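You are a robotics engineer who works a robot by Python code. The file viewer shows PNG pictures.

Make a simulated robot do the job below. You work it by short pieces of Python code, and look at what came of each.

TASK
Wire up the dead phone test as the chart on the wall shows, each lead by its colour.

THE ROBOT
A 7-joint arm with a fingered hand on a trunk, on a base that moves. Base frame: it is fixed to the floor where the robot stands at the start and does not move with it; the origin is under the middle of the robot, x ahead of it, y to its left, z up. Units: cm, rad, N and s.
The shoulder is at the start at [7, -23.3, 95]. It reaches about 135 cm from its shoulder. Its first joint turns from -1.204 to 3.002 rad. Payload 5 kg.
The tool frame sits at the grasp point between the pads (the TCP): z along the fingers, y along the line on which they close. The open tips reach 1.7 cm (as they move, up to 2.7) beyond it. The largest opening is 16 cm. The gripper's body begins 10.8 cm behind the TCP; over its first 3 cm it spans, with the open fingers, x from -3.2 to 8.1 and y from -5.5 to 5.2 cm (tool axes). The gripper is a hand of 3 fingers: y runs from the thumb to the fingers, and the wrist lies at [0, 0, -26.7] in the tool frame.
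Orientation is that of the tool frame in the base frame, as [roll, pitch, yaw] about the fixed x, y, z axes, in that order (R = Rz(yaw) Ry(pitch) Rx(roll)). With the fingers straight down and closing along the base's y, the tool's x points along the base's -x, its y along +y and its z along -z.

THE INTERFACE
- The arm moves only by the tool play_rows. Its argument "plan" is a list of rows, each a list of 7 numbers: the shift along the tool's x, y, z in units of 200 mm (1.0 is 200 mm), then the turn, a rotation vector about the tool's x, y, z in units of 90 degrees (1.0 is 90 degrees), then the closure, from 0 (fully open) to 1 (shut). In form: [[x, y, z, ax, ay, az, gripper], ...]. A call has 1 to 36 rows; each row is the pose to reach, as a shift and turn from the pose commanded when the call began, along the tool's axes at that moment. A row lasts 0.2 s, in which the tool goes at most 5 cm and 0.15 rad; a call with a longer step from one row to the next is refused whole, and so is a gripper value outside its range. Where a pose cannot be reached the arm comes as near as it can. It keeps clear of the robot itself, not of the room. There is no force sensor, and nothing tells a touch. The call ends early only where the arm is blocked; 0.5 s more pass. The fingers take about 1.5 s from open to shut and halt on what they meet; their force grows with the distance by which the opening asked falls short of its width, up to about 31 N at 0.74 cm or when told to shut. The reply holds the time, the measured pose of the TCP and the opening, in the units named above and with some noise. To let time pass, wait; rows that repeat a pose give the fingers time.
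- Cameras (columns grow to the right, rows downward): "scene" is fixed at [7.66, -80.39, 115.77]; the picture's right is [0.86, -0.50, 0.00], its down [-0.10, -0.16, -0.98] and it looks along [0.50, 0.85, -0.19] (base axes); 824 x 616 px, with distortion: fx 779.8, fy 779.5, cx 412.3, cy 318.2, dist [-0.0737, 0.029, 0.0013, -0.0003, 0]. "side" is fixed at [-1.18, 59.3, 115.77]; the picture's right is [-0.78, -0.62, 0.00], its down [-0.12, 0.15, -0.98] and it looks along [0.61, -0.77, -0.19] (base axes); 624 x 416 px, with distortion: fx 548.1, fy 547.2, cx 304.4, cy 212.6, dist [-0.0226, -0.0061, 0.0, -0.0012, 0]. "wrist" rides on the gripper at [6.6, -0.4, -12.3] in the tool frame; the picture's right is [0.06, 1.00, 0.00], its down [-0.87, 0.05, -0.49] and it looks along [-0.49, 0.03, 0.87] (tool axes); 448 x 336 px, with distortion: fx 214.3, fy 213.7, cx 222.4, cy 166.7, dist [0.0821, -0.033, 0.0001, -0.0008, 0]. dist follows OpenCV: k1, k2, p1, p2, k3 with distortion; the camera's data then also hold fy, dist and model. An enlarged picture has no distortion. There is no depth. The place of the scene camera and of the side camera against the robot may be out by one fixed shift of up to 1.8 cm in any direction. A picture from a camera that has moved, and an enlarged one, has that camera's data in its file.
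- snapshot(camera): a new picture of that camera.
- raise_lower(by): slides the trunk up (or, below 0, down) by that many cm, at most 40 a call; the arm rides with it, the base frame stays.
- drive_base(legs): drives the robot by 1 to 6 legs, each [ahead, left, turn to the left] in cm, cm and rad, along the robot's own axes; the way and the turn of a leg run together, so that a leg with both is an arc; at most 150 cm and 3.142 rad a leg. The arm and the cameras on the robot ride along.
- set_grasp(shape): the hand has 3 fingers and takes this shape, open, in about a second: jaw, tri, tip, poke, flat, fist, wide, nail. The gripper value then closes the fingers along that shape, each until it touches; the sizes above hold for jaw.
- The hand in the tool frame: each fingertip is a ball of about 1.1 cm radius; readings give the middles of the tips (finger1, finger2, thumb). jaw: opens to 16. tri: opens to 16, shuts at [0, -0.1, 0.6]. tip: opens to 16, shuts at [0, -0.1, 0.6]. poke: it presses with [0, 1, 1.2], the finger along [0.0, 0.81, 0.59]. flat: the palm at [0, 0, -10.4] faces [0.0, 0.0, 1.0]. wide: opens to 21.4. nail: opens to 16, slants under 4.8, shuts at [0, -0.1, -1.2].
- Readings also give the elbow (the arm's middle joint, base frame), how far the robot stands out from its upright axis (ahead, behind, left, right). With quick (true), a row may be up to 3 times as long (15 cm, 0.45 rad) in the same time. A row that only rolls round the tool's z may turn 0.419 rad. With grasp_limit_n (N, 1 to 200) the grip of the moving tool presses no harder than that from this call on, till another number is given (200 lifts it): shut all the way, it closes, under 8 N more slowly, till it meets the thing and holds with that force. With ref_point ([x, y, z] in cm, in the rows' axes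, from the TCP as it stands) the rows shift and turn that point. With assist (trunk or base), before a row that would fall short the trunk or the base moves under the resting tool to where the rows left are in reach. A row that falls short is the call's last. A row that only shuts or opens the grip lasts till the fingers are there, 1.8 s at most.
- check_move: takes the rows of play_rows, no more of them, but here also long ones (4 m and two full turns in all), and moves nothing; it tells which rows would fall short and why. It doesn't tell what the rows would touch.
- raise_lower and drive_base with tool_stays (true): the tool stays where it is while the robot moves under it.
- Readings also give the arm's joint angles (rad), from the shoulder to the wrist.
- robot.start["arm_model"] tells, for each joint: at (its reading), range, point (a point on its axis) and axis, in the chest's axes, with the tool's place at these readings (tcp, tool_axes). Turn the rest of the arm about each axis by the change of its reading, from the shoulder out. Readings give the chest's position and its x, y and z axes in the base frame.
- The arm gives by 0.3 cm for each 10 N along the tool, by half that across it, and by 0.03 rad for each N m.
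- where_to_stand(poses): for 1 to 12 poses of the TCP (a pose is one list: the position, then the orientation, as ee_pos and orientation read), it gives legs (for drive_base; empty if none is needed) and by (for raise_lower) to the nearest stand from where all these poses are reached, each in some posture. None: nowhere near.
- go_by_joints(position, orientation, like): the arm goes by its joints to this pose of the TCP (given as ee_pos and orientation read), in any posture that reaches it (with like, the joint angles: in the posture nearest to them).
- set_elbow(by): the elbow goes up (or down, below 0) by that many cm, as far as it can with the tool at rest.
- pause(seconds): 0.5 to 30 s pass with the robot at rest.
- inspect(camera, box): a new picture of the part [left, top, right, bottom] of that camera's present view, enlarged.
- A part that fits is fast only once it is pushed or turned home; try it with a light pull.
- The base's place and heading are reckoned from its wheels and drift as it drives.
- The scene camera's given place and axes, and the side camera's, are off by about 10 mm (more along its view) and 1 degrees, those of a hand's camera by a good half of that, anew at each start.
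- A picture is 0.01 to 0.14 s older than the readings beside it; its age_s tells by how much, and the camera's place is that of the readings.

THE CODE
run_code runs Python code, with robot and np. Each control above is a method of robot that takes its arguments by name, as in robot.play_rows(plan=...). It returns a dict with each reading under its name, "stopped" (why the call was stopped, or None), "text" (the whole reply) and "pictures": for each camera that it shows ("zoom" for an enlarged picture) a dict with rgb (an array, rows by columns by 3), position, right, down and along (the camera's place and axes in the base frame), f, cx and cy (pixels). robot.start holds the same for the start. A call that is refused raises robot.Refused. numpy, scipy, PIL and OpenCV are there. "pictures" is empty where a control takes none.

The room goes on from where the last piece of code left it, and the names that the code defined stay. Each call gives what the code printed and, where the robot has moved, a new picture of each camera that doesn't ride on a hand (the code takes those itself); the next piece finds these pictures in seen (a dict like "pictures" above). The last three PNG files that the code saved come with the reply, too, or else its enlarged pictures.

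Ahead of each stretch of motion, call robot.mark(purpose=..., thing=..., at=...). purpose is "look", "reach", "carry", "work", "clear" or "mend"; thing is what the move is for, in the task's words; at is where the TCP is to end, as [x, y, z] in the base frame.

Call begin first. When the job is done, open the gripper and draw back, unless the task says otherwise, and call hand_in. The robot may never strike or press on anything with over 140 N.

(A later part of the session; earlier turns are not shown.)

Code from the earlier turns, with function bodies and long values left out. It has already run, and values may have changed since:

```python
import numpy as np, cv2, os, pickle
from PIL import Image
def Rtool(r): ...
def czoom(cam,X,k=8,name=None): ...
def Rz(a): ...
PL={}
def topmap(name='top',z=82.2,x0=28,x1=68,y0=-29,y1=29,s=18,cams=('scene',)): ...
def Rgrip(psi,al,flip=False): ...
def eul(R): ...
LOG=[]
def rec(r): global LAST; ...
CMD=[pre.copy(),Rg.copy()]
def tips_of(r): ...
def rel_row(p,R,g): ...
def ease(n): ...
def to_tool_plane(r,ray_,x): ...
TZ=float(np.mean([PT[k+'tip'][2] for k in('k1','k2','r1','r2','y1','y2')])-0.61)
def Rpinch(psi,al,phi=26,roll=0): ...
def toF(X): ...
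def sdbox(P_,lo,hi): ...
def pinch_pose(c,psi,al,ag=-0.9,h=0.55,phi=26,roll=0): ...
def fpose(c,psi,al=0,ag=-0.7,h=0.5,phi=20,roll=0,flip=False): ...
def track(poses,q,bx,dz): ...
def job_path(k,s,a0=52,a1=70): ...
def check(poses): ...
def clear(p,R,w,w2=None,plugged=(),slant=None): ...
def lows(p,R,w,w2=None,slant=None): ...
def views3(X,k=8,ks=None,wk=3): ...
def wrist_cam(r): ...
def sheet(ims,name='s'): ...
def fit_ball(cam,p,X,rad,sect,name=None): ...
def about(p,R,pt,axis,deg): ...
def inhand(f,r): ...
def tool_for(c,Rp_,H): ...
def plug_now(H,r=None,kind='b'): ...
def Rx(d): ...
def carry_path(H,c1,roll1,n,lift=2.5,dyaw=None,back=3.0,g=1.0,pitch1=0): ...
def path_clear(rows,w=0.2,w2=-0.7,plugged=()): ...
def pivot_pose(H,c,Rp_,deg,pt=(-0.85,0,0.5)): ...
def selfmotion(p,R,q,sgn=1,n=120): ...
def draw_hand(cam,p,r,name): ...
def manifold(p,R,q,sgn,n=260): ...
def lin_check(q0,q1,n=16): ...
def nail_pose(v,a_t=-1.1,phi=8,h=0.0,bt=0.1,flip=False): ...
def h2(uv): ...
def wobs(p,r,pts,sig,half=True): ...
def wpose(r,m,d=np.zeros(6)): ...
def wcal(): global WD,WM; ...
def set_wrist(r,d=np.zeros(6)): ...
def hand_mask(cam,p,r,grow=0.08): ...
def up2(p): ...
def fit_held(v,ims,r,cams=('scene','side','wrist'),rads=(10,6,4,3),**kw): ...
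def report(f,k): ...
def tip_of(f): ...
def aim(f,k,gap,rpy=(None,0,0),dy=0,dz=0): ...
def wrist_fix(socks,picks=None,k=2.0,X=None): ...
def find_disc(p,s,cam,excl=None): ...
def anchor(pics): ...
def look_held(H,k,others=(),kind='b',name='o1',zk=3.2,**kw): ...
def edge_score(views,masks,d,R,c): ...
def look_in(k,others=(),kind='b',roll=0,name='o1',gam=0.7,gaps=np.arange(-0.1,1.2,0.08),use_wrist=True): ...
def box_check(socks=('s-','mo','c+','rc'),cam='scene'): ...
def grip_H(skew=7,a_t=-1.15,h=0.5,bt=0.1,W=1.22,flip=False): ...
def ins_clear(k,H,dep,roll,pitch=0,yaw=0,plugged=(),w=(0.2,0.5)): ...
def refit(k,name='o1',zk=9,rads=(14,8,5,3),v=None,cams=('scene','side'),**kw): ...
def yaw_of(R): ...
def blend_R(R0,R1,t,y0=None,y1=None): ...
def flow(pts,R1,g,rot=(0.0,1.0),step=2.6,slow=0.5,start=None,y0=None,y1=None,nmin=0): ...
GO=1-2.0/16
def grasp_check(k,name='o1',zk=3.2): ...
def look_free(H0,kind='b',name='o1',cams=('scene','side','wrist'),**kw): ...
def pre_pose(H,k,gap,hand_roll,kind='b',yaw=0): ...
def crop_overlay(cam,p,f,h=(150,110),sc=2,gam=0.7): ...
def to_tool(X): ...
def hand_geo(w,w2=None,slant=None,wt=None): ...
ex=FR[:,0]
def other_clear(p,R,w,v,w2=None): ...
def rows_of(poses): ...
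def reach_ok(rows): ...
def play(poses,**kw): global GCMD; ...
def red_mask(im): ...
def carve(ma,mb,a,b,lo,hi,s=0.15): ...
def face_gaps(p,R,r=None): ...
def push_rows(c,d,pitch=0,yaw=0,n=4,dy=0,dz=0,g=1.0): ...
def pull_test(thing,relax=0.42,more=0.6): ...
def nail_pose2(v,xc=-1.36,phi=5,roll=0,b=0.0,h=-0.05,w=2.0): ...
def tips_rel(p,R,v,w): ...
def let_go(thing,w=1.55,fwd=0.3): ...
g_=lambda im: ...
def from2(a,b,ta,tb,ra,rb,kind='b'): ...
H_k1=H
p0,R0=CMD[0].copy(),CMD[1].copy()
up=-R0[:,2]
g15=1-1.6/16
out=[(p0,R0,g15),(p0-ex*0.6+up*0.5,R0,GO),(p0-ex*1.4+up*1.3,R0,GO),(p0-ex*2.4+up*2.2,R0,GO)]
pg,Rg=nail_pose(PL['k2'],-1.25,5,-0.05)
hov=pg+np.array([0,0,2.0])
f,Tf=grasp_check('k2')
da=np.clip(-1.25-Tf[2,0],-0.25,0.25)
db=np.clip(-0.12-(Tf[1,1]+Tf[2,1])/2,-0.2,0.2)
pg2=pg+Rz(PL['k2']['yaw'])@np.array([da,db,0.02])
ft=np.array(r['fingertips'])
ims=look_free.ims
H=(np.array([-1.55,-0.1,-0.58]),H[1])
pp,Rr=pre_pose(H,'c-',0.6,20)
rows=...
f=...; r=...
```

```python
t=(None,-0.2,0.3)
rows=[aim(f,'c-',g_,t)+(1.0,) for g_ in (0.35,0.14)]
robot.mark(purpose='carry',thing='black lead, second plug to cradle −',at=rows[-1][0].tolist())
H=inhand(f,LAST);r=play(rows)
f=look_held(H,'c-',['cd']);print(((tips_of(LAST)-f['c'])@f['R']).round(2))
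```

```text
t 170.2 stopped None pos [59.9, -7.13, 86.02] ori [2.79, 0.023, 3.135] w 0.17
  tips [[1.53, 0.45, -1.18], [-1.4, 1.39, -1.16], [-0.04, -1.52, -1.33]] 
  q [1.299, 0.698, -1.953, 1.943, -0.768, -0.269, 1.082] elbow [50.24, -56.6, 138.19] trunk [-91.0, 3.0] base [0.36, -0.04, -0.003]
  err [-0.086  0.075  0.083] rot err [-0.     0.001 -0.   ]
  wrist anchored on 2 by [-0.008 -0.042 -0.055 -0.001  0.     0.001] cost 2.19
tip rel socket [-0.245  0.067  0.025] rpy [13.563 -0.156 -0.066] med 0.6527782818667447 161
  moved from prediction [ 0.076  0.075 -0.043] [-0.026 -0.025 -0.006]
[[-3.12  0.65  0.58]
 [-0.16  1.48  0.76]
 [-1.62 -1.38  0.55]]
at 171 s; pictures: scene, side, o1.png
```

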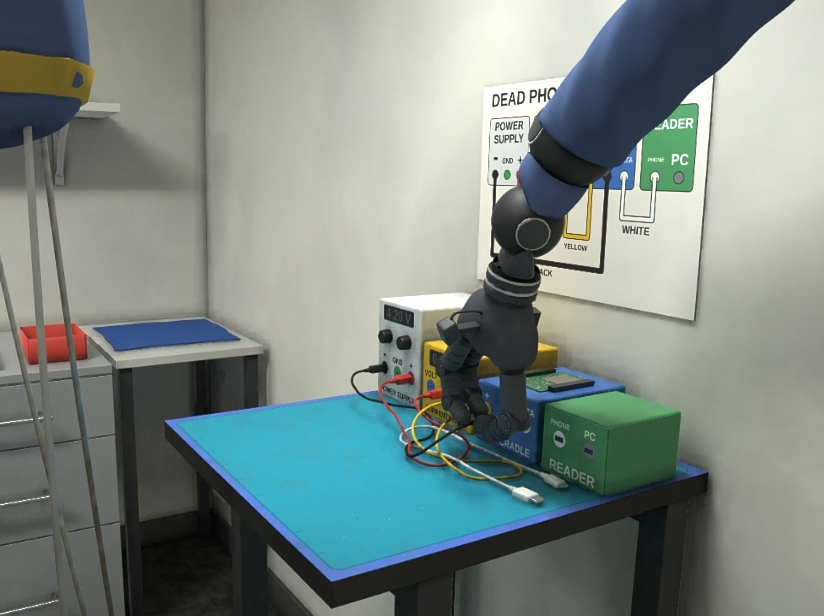

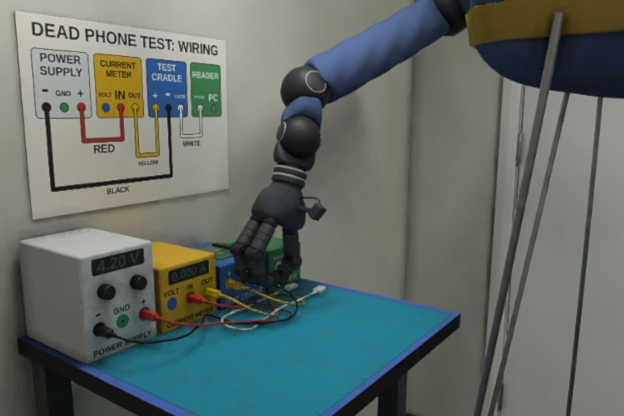

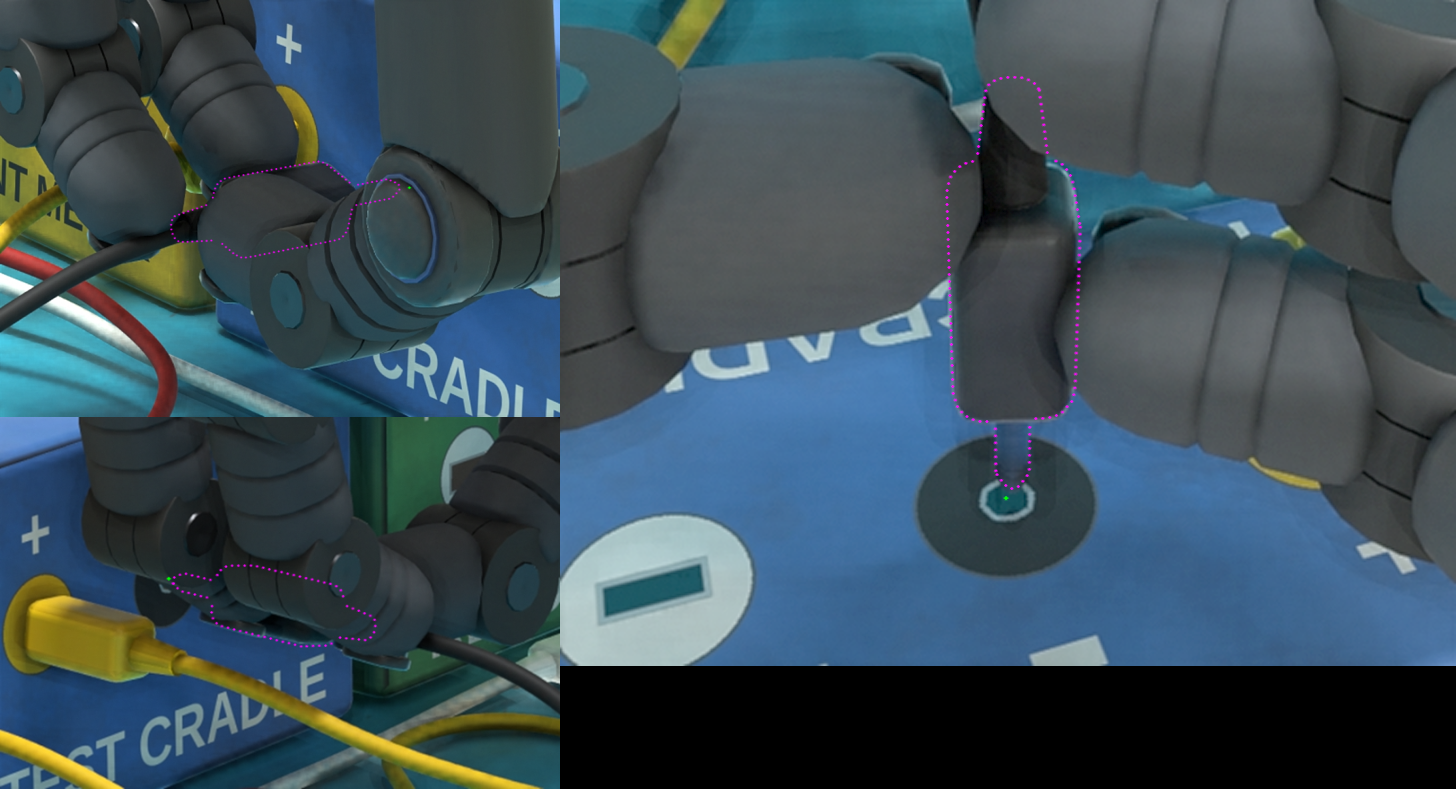

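```python
t=(None,-0.2,0.1)
rows=[aim(f,'c-',g_,t)+(1.0,) for g_ in (0.1,-0.05,-0.3,-0.6,-0.85)]
robot.mark(purpose='work',thing='black lead, second plug into cradle −',at=rows[-1][0].tolist())
r=play(rows)
fi=look_in('c-',['cd'],roll=13.5,gam=0.55);print(((tips_of(LAST)-fi['c'])@fi['R']).round(2));print(face_gaps(np.array(LAST['ee_pos']),Rtool(LAST)))
```

```text
t 172.1 stopped None pos [60.96, -7.0, 85.94] ori [2.79, 0.023, 3.135] w 0.17
  tips [[1.53, 0.45, -1.18], [-1.4, 1.39, -1.16], [-0.04, -1.52, -1.33]] 
  q [1.299, 0.693, -1.946, 1.922, -0.77, -0.255, 1.072] elbow [50.36, -56.55, 138.37] trunk [-91.0, 3.0] base [0.36, -0.04, -0.003]
  err [-0.123  0.244  0.032] rot err [-0.     0.001 -0.003]
  wrist anchored on 2 by [-0.048 -0.216 -0.083 -0.     0.    -0.   ] cost 4.49
  best starts [(np.float64(11.0), np.float64(0.7), 0, 2), (np.float64(10.6), np.float64(0.62), -2.5, 0), (np.float64(10.4), np.float64(0.7), 0, 0), (np.float64(9.9), np.float64(0.62), 0, 0)]
  gap between body and face 0.61 centre [-1.91  -0.025 -0.037] rpy [16.422  1.63   2.082] 0.52
[[-3.07  0.93  0.35]
 [-0.1   1.69  0.6 ]
 [-1.63 -1.14  0.48]]
[('wrist', (0.22, [-21.2, 24.5])), ('palm', (0.59, [-13.1, 12.4])), ('f2drum', (0.69, [-8.3, 1.9])), ('f2drum_hi', (0.74, [-7.3, 5.9])), ('f2p', (0.79, [-8.1, 6.6])), ('f2m', (0.81, [-9.1, 2.6]))]
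at 172 s; pictures: scene, side, o1.png
```

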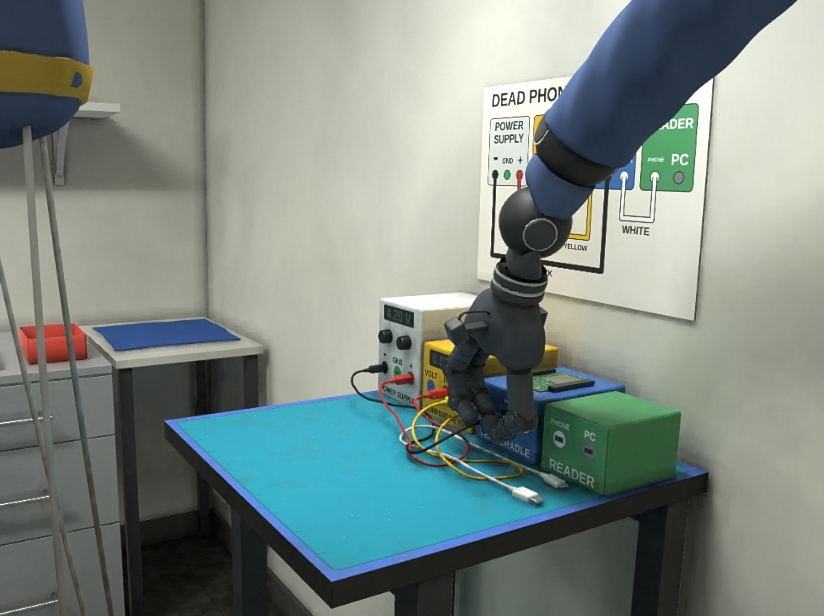

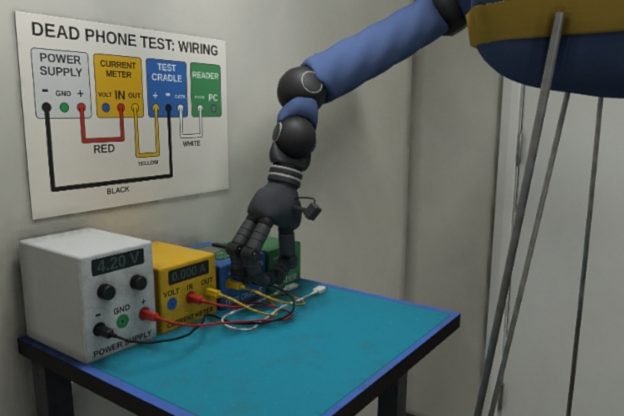

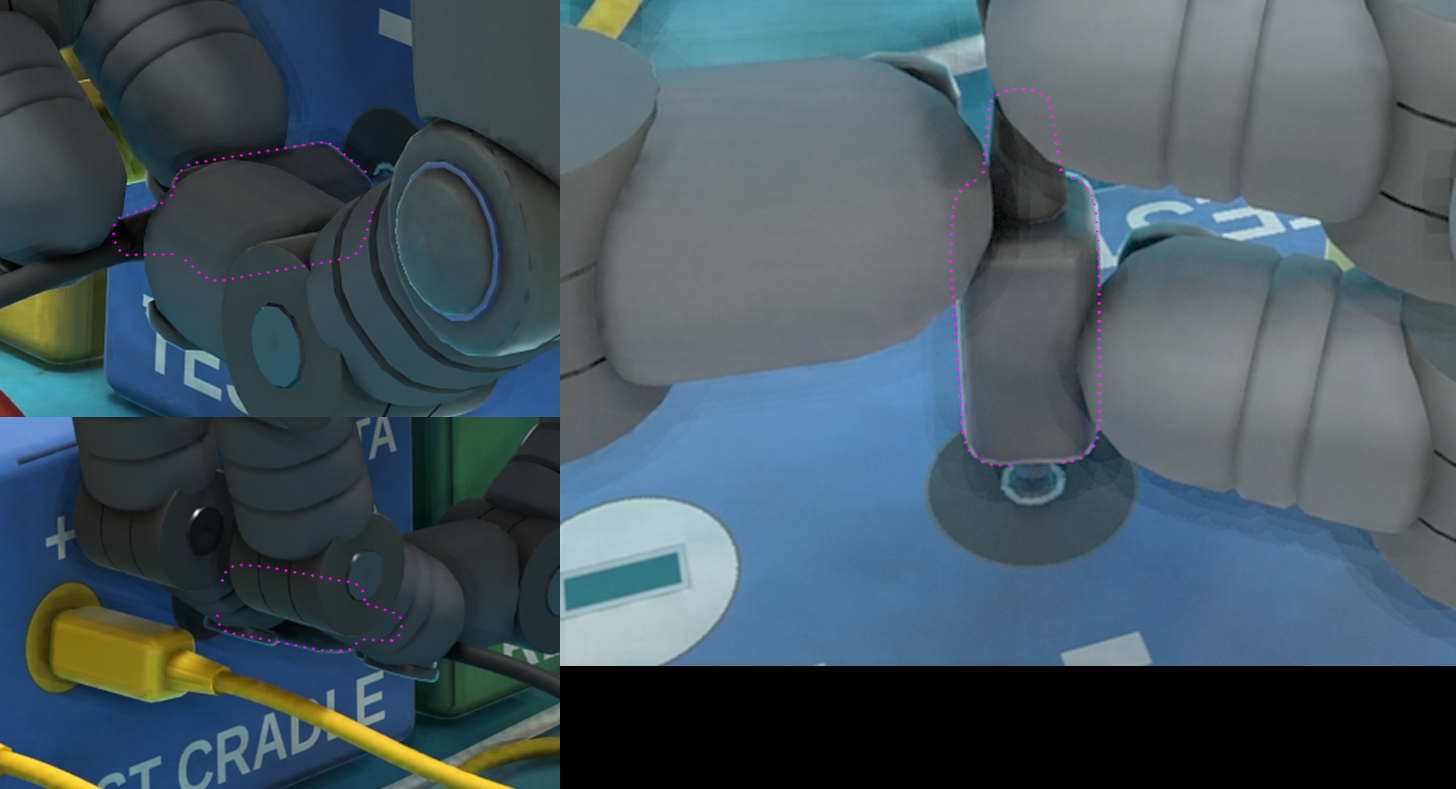

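```python
rows=push_rows(fi['c']+ex*0.5,1.1,pitch=-1.4,yaw=-0.3,dy=0.02)
robot.mark(purpose='work',thing='black lead, press plug home in cradle −',at=rows[-1][0].tolist())
r=play(rows,grasp_limit_n=10)
fi=look_in('c-',['cd'],roll=14,gam=0.55);print(((tips_of(LAST)-fi['c'])@fi['R']).round(2));print(face_gaps(np.array(LAST['ee_pos']),Rtool(LAST)));box_check(('sg','mv','rc'))
```

```text
t 173.1 stopped None pos [61.62, -7.12, 85.91] ori [2.79, 0.042, 3.136] w 0.14
  tips [[1.53, 0.45, -1.18], [-1.4, 1.39, -1.16], [-0.04, -1.52, -1.33]] 
  q [1.297, 0.695, -1.943, 1.915, -0.759, -0.265, 1.056] elbow [50.47, -56.47, 138.08] trunk [-91.0, 3.0] base [0.35, -0.04, -0.003]
  err [-0.577  0.053  0.049] rot err [-0.001  0.007  0.003]
  wrist anchored on 2 by [-0.008 -0.079 -0.058 -0.     0.     0.   ] cost 0.8
  best starts [(np.float64(12.5), np.float64(0.06), 0, 0), (np.float64(12.2), np.float64(0.06), 0, 2), (np.float64(11.3), np.float64(0.06), 0, -2), (np.float64(10.9), np.float64(0.14), 0, 2)]
  gap between body and face -0.00 centre [-1.297  0.002 -0.036] rpy [17.077 -0.08   0.911] 0.56
[[-3.05  0.72  0.43]
 [-0.09  1.53  0.63]
 [-1.58 -1.32  0.57]]
[('wrist', (0.03, [-21.3, 24.4])), ('f2drum', (0.09, [-8.5, 1.9])), ('f2drum_hi', (0.18, [-9.1, 3.6])), ('palm', (0.18, [-13.2, 12.4])), ('f2m', (0.22, [-9.2, 2.6])), ('f2d', (0.27, [-9.2, 2.6]))]
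   sg [0.2 0.2]   mv [-0.3 -0.5]   rc [-0.7  0.4]
at 173 s; pictures: scene, side, o1.png
```

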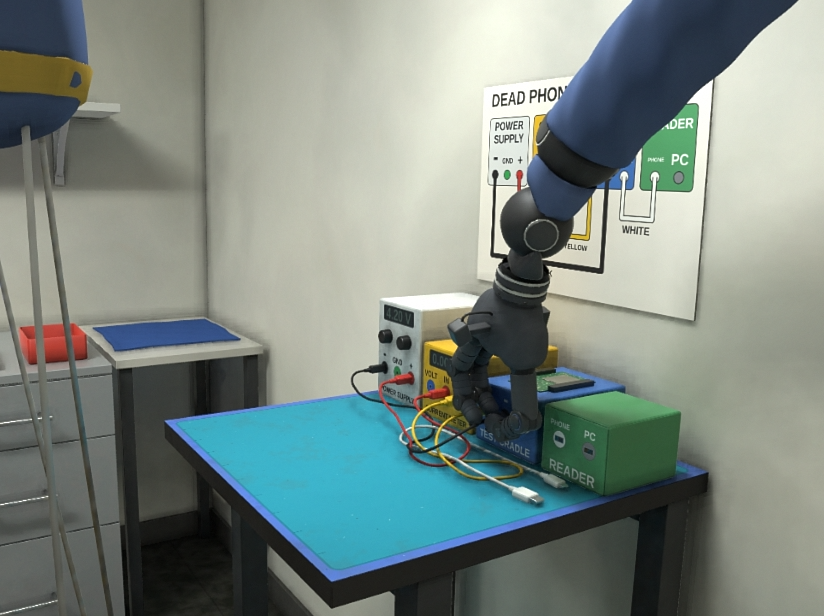

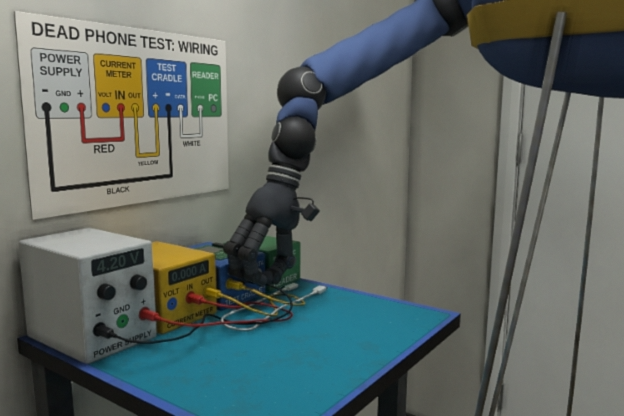

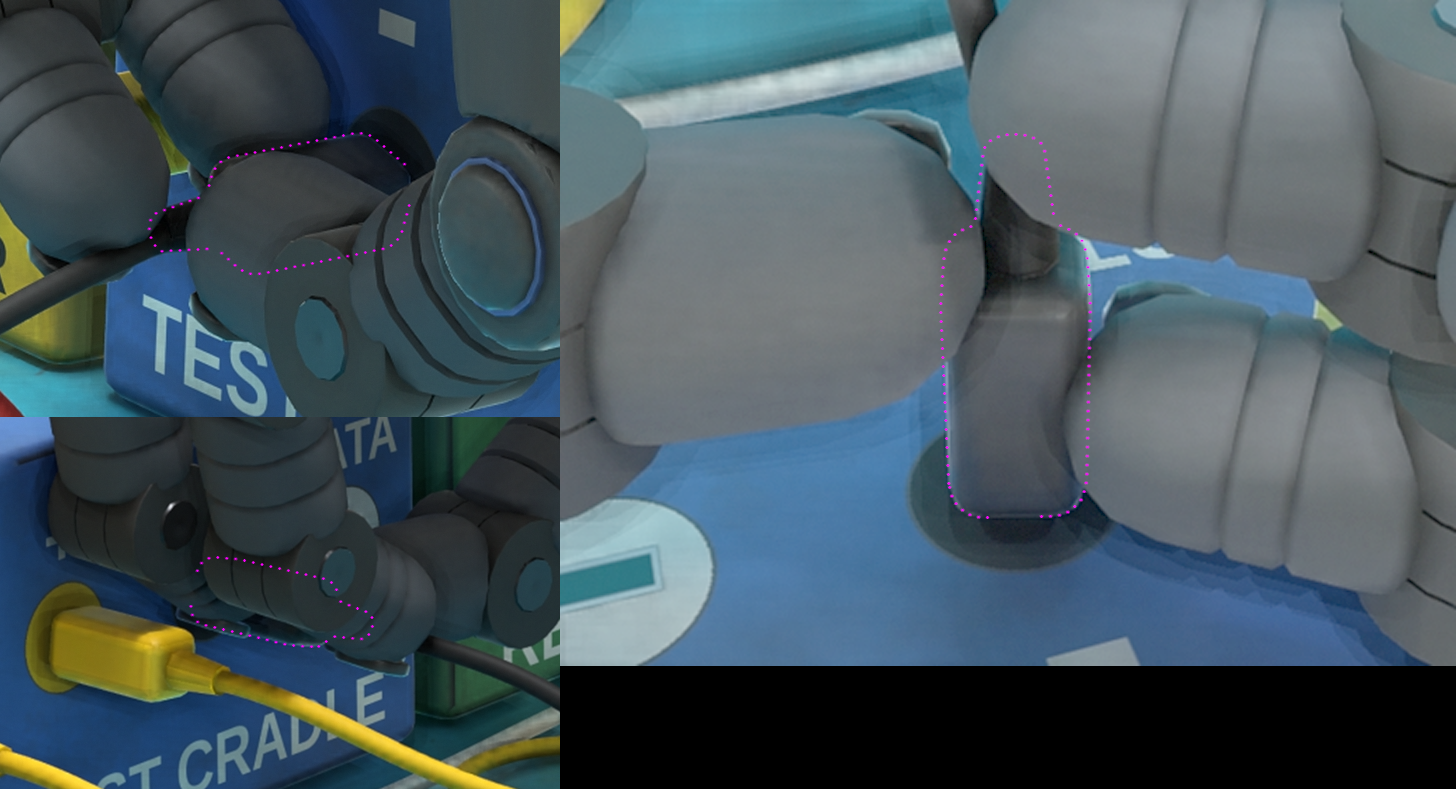

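```python
r=pull_test('black lead, light pull on plug in cradle −',0.48,0.58)
fi=look_in('c-',['cd'],roll=15,gam=0.55);print(((tips_of(LAST)-fi['c'])@fi['R']).round(2))
topmap('top',x0=40,cams=('scene',),s=24)
```

```text
t 174.4 stopped None pos [61.27, -7.11, 85.94] ori [2.79, 0.053, 3.135] w 0.11
  tips [[1.5, 0.56, -1.22], [-1.4, 1.39, -1.16], [-0.05, -1.62, -1.21]] 
  q [1.297, 0.696, -1.953, 1.93, -0.75, -0.288, 1.059] elbow [50.48, -56.75, 138.47] trunk [-91.0, 3.0] base [0.37, -0.04, -0.003]
  err [0.132 0.102 0.079] rot err [-0.001 -0.004  0.002]
  wrist anchored on 2 by [ 0.077 -0.047 -0.06  -0.     0.     0.   ] cost 1.14
  best starts [(np.float64(12.7), np.float64(-0.02), -2.5, 0), (np.float64(11.2), np.float64(0.06), -2.5, 0), (np.float64(11.0), np.float64(-0.02), 0, 0), (np.float64(10.8), np.float64(0.06), 0, 0)]
  gap between body and face -0.03 centre [-1.266  0.012 -0.06 ] rpy [16.156 -0.729  0.331] 0.41
[[-3.41  0.82  0.57]
 [-0.49  1.55  0.72]
 [-1.94 -1.4   0.49]]
at 174 s; pictures: scene, side, o1.png, top.png
```

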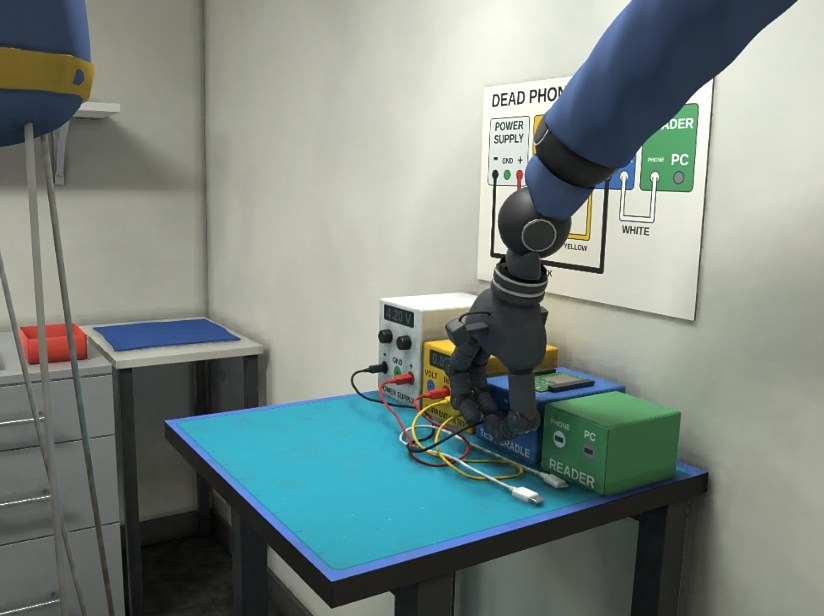

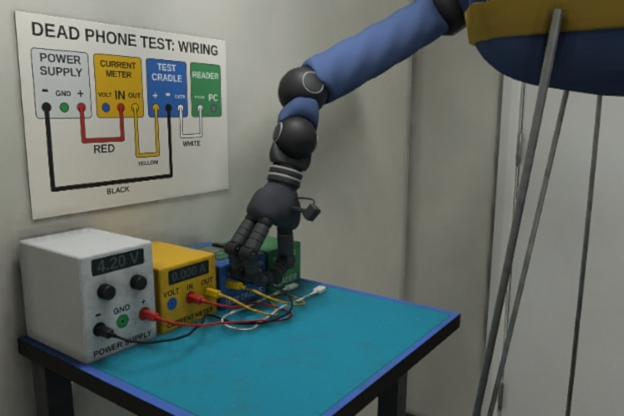

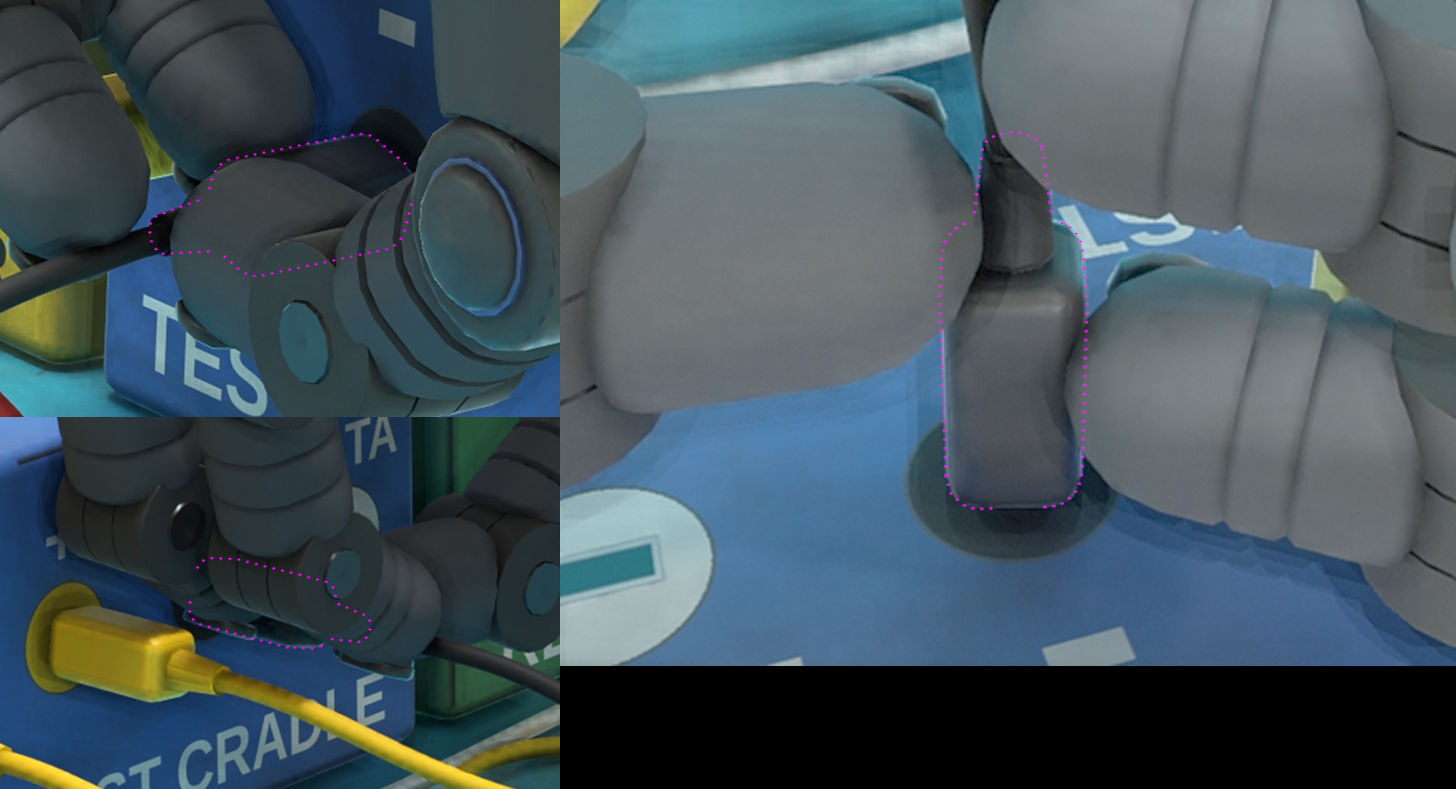

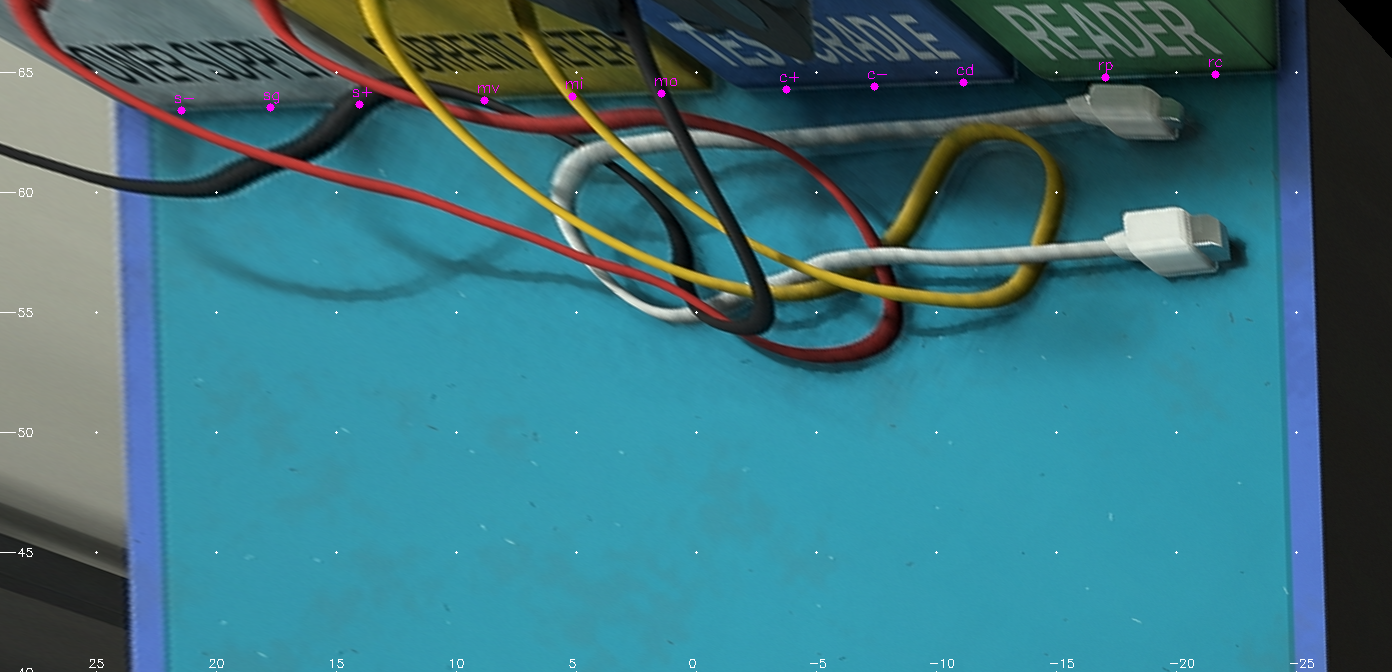

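```python
H_k2=H
for k,nm in(('wa','o1'),('wc','o2')): refit(k,nm,prior=(1,1,0.1,0.03,0.05,0.3))
for k in('wa','wc'): print(k,toF(PL[k]['c']),np.degrees(PL[k]['yaw']))
print([ (l['shape'],l['fingertips']) for l in LOG if l['gripper_width']>3][:12])
print(robot.start.get('fingertips'))
a=czoom('scene',np.array([58,-14,83.]),5);b=czoom('side',np.array([58,-14,83.]),6);sheet([a,b,np.zeros((1,1,3),np.uint8)],'s')
```

```text
wa [ 57.495 -20.267  82.461] moved [-0.046  0.202 -0.128] rpy [  0.029  -0.737 -84.92 ] 0.49
wc [ 62.948 -18.674  82.42 ] moved [ 0.118  0.063 -0.076] rpy [ -3.822   0.193 -91.026] 0.5
wa [ -7.396 -25.148  -4.064] -84.91963402193693
wc [ -1.888 -23.758  -4.105] -91.02618849045969
[('tip', [[1.54, 8.97, 0.65], [-1.5, 8.95, 0.72], [-0.01, -9.18, 0.48]]), ('tip', [[1.54, 8.97, 0.65], [-1.5, 8.95, 0.72], [-0.01, -9.18, 0.48]]), ('tip', [[1.51, 9.01, 0.68], [-1.52, 8.99, 0.59], [-0.01, -9.18, 0.48]]), ('tip', [[1.54, 2.92, 0.61], [-1.48, 2.96, 0.58], [0.04, -4.42, 0.5]]), ('jaw', [[1.5, 8.8, 0.66], [-1.52, 8.79, 0.73], [-0.05, -8.95, 0.59]]), ('nail', [[1.48, 8.23, 0.91], [-1.56, 8.75, 0.76], [0.1, -8.74, 0.66]])]
[[1.54, 8.97, 0.65], [-1.5, 8.95, 0.72], [-0.01, -9.18, 0.48]]
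at 174 s; pictures: o1.png, o2.png, s.png
```

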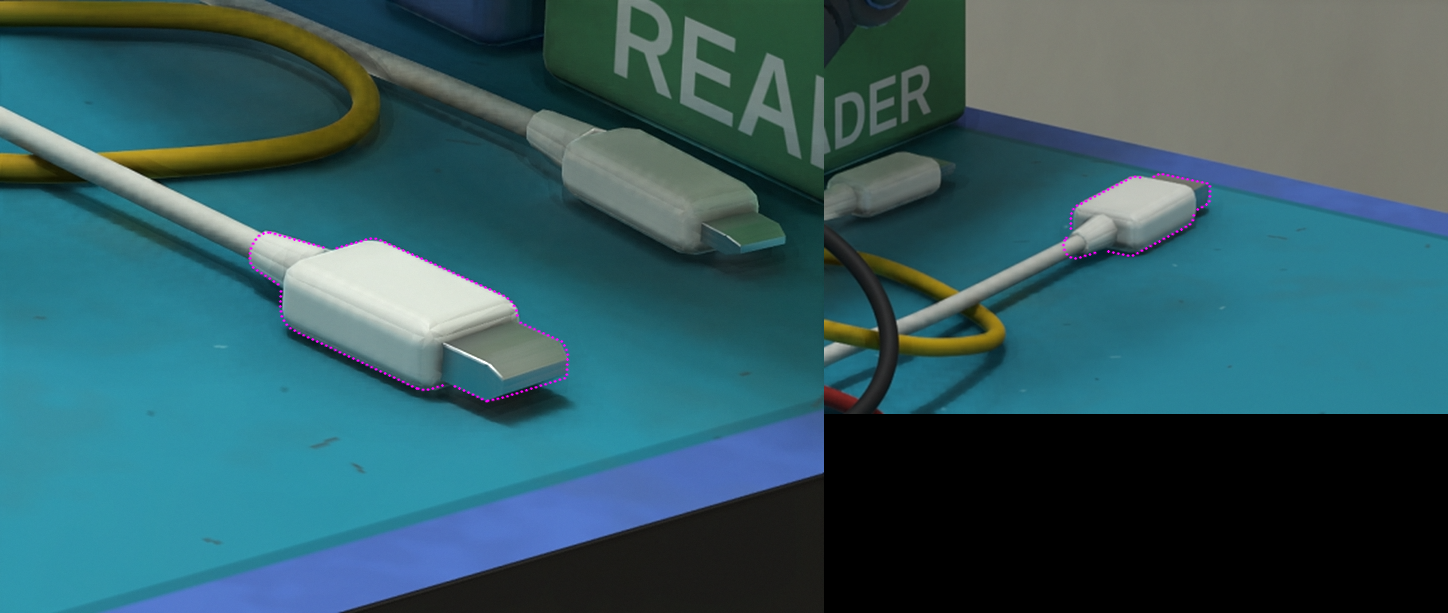

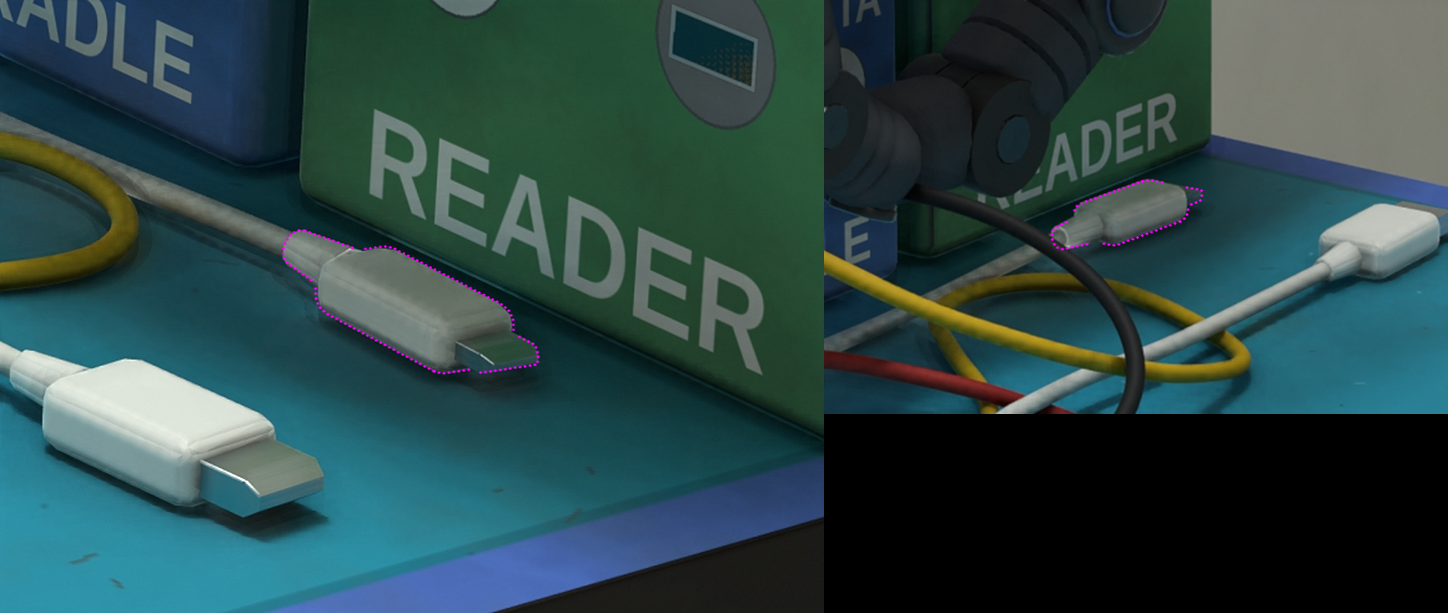

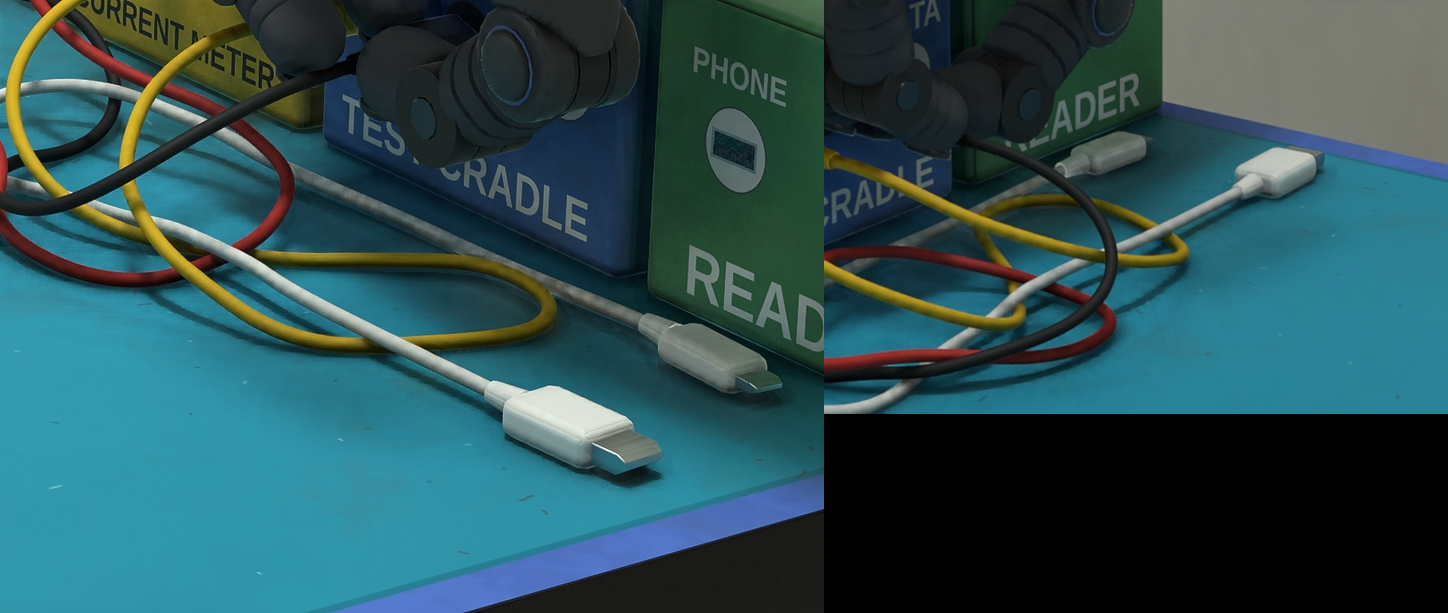

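```python
TZW=82.02
FT=np.array([0,9.0,0.65])
def rake_pose(mid,psi,roll=-3.0):
    R=Rz(np.radians(psi))@Rx(roll)@Rgrip(0,0);return np.array(mid)-R@FT,R
def tips_w(p,R,g):
    w=16*(1-g);z=-1.2 if w<4.8 else 1.7 if w<14 else 0.65
    return np.array([[1.5,1.1+w/2,z],[-1.5,1.1+w/2,z],[0,-1.2-w/2,z]])@R.T+p
va=PL['wa'];mid_a=va['c']+Rz(va['yaw'])[:,1]*0.85;mid_a[2]=TZW+1.865
pa,Ra=rake_pose(mid_a+[0,0,1.6],np.degrees(va['yaw']))
p0,R0=CMD[0].copy(),CMD[1].copy();up=-R0[:,2];g15=1-1.55/16
out=[(p0,R0,g15),(p0-ex*0.2+up*0.7,R0,g15),(p0-ex*0.6+up*1.6,R0,GO),(p0-ex*1.3+up*2.7,R0,GO)]
rows=flow([out[-1][0]+np.array([-2.5,-1.5,3.0]),np.array([51,-16,92.]),pa+np.array([0,0,4]),pa],Ra,0,rot=(0.0,0.85),step=2.4,start=out[-1][:2],nmin=18)
n=len(rows);rows=[(p,R,float(GO*(1-np.clip(((i+1)/n-0.15)/0.6,0,1)))) for i,(p,R,g) in enumerate(rows)]
for p,R,g in rows: T=tips_w(p,R,g);print(p.round(1),round(np.degrees(yaw_of(R))),round(g,2),T[0].round(1),T[1].round(1))
pe,Re=rake_pose([51.3,-20.3,TZW+1.7],-78)
pc,Rc=rake_pose([63.65,-18.7,TZW+1.8],-89)
pf,Rf=rake_pose([57,-19,TZW+1.7],-80)
print(robot.check_move(plan=rows_of(out+rows+[(pe,Re,0),(pc,Rc,0),(pf,Rf,0)]))['text'])
for psi in (-90,-95,-100,-105,-110):
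    print(psi,robot.check_move(plan=rows_of(out+rows+[(np.array([56.3,-17.5,82.1]),Rgrip(np.radians(psi),0),0)]))['text'][:160])
```

```text
[59.5 -8.3 88.6] -3 0.88 [58.  -6.6 90.4] [61.  -6.8 90.5]
[59.1 -8.6 89.1] -8 0.88 [57.8 -6.7 90.8] [60.8 -7.2 90.9]
[58.5 -9.  89.6] -13 0.85 [57.5 -6.8 91.3] [60.4 -7.5 91.4]
[57.8 -9.5 90.1] -19 0.77 [57.2 -6.6 92. ] [60.  -7.6 92.1]
[ 56.9 -10.3  90.6] -25 0.69 [57.3 -6.1 89.8] [60.  -7.4 89.9]
[ 56.  -11.2  91.1] -31 0.61 [57.1 -6.6 90.2] [59.6 -8.2 90.3]
[ 55.  -12.2  91.3] -38 0.53 [57.  -7.3 90.5] [59.3 -9.2 90.5]
[ 53.9 -13.4  91.5] -45 0.45 [56.9 -8.3 90.6] [ 59.  -10.4  90.6]
[ 52.9 -14.6  91.5] -51 0.36 [57.  -9.5 90.5] [ 58.8 -11.9  90.5]
[ 52.  -15.9  91.5] -58 0.28 [ 57.1 -11.   90.3] [ 58.7 -13.5  90.3]
[ 51.2 -17.2  91.3] -64 0.2 [ 57.3 -12.6  90. ] [ 58.6 -15.3  90. ]
[ 50.5 -18.5  91. ] -70 0.12 [ 57.6 -14.3  90.5] [ 58.6 -17.1  90.5]
[ 50.  -19.6  90.3] -75 0.04 [ 58.1 -15.9  89.6] [ 58.8 -18.8  89.6]
[ 49.6 -20.4  89.4] -80 0.0 [ 58.3 -17.3  88.5] [ 58.9 -20.2  88.5]
[ 49.5 -20.8  88.4] -84 0.0 [ 58.3 -18.3  87.3] [ 58.7 -21.3  87.3]
[ 49.4 -20.9  87.6] -85 0.0 [ 58.3 -18.6  86.4] [ 58.6 -21.6  86.4]
[ 49.4 -21.   87. ] -85 0.0 [ 58.3 -18.7  85.8] [ 58.6 -21.7  85.8]
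[ 49.4 -21.   86.6] -85 0.0 [ 58.3 -18.7  85.5] [ 58.6 -21.7  85.5]
every row is in reach
fingertips at the last pose, as now bent (base frame): [[48.6, -18.9, 86.0], [49.9, -21.7, 85.8], [46.7, -20.7, 86.1]]
-90 every row is in reach
fingertips at the last pose, as now bent (base frame): [[56.9, -15.9, 83.3], [57.7, -18.9, 83.2], [54.7, -17.4, 83.3]]
-95 every row is in reach
fingertips at the last pose, as now bent (base frame): [[57.1, -16.0, 83.3], [57.6, -19.0, 83.2], [54.7, -17.3, 83.3]]
-100 every row is in reach
fingertips at the last pose, as now bent (base frame): [[57.2, -16.0, 83.3], [57.4, -19.1, 83.2], [54.8, -17.1, 83.3]]
-105 every row is in reach
fingertips at the last pose, as now bent (base frame): [[57.3, -16.1, 83.3], [57.3, -19.2, 83.2], [54.8, -17.0, 83.3]]
-110 every row is in reach
fingertips at the last pose, as now bent (base frame): [[57.4, -16.2, 83.3], [57.1, -19.3, 83.2], [54.8, -16.9, 83.3]]
at 174 s; pictures: scene, side
```

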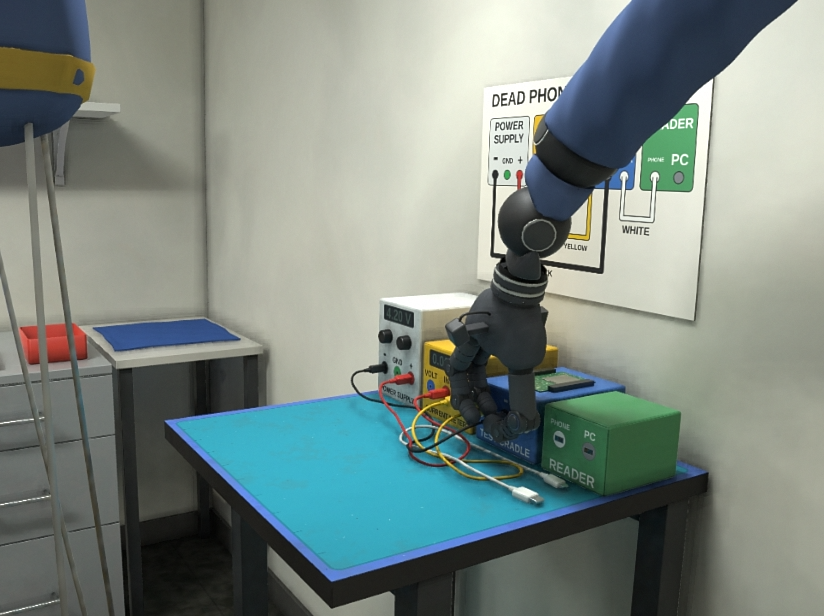

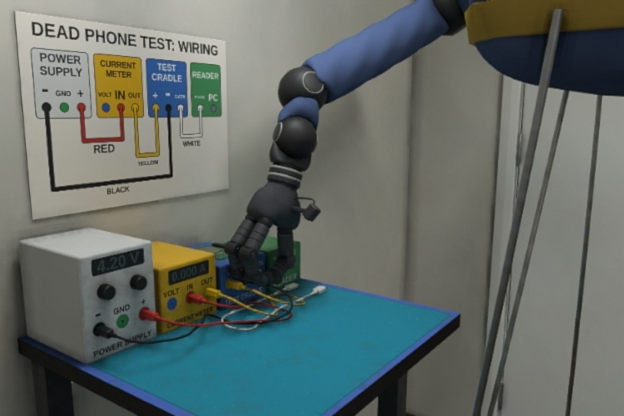

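```python
robot.mark(purpose='clear',thing='black lead, second plug',at=out[-1][0].tolist());r=play(out,grasp_limit_n=6)
robot.mark(purpose='reach',thing='white lead, large plug',at=(pa-[0,0,1.7]).tolist())
r=play(rows)
print(tips_of(r),mid_a)
set_wrist(LAST);X=PL['wa']['c']+[1.5,0,1.2]
sheet([czoom('scene',X,7),czoom('side',X,8),czoom('wrist',X,2.2)],'s')
fi=look_in('c-',roll=15,use_wrist=False,name='o3')
```

```text
t 176.3 stopped None pos [59.7, -7.96, 88.39] ori [2.791, 0.054, 3.136] w 1.92
  tips [[1.47, 1.9, -1.22], [-1.54, 1.98, -1.2], [-0.02, -2.18, -1.24]] 
  q [1.318, 0.731, -1.943, 1.993, -0.778, -0.298, 1.086] elbow [49.33, -57.95, 139.58] trunk [-91.0, 3.0] base [0.36, -0.04, -0.003]
  err [-0.007  0.231 -0.002] rot err [-0.002 -0.005  0.003]
t 180.2 stopped None pos [49.39, -20.82, 86.49] ori [-3.088, 0.0, 1.658] w 16.0
  tips [[1.43, 9.18, 0.61], [-1.5, 9.07, 0.66], [0.05, -9.16, 0.58]] 
  q [1.292, 0.764, -1.955, 2.114, -1.185, -0.419, 2.786] elbow [48.05, -59.87, 138.55] trunk [-91.0, 3.0] base [0.36, -0.04, -0.003]
  err [-0.033  0.164 -0.115] rot err [-0.     0.001 -0.001]
[[ 58.365 -18.6    85.389]
 [ 58.508 -21.529  85.345]
 [ 40.243 -21.57   86.402]] [ 58.342 -20.191  83.885]
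  best starts [(np.float64(10.2), np.float64(-0.02), 0, 2), (np.float64(9.8), np.float64(0.06), 0, 2), (np.float64(9.6), np.float64(-0.1), 0, 2), (np.float64(9.4), np.float64(-0.1), -2.5, -2)]
  gap between body and face -0.04 centre [-1.256 -0.051 -0.018] rpy [11.725 -0.992 -0.213] 0.62
at 180 s; pictures: scene, side, s.png, o3.png
```

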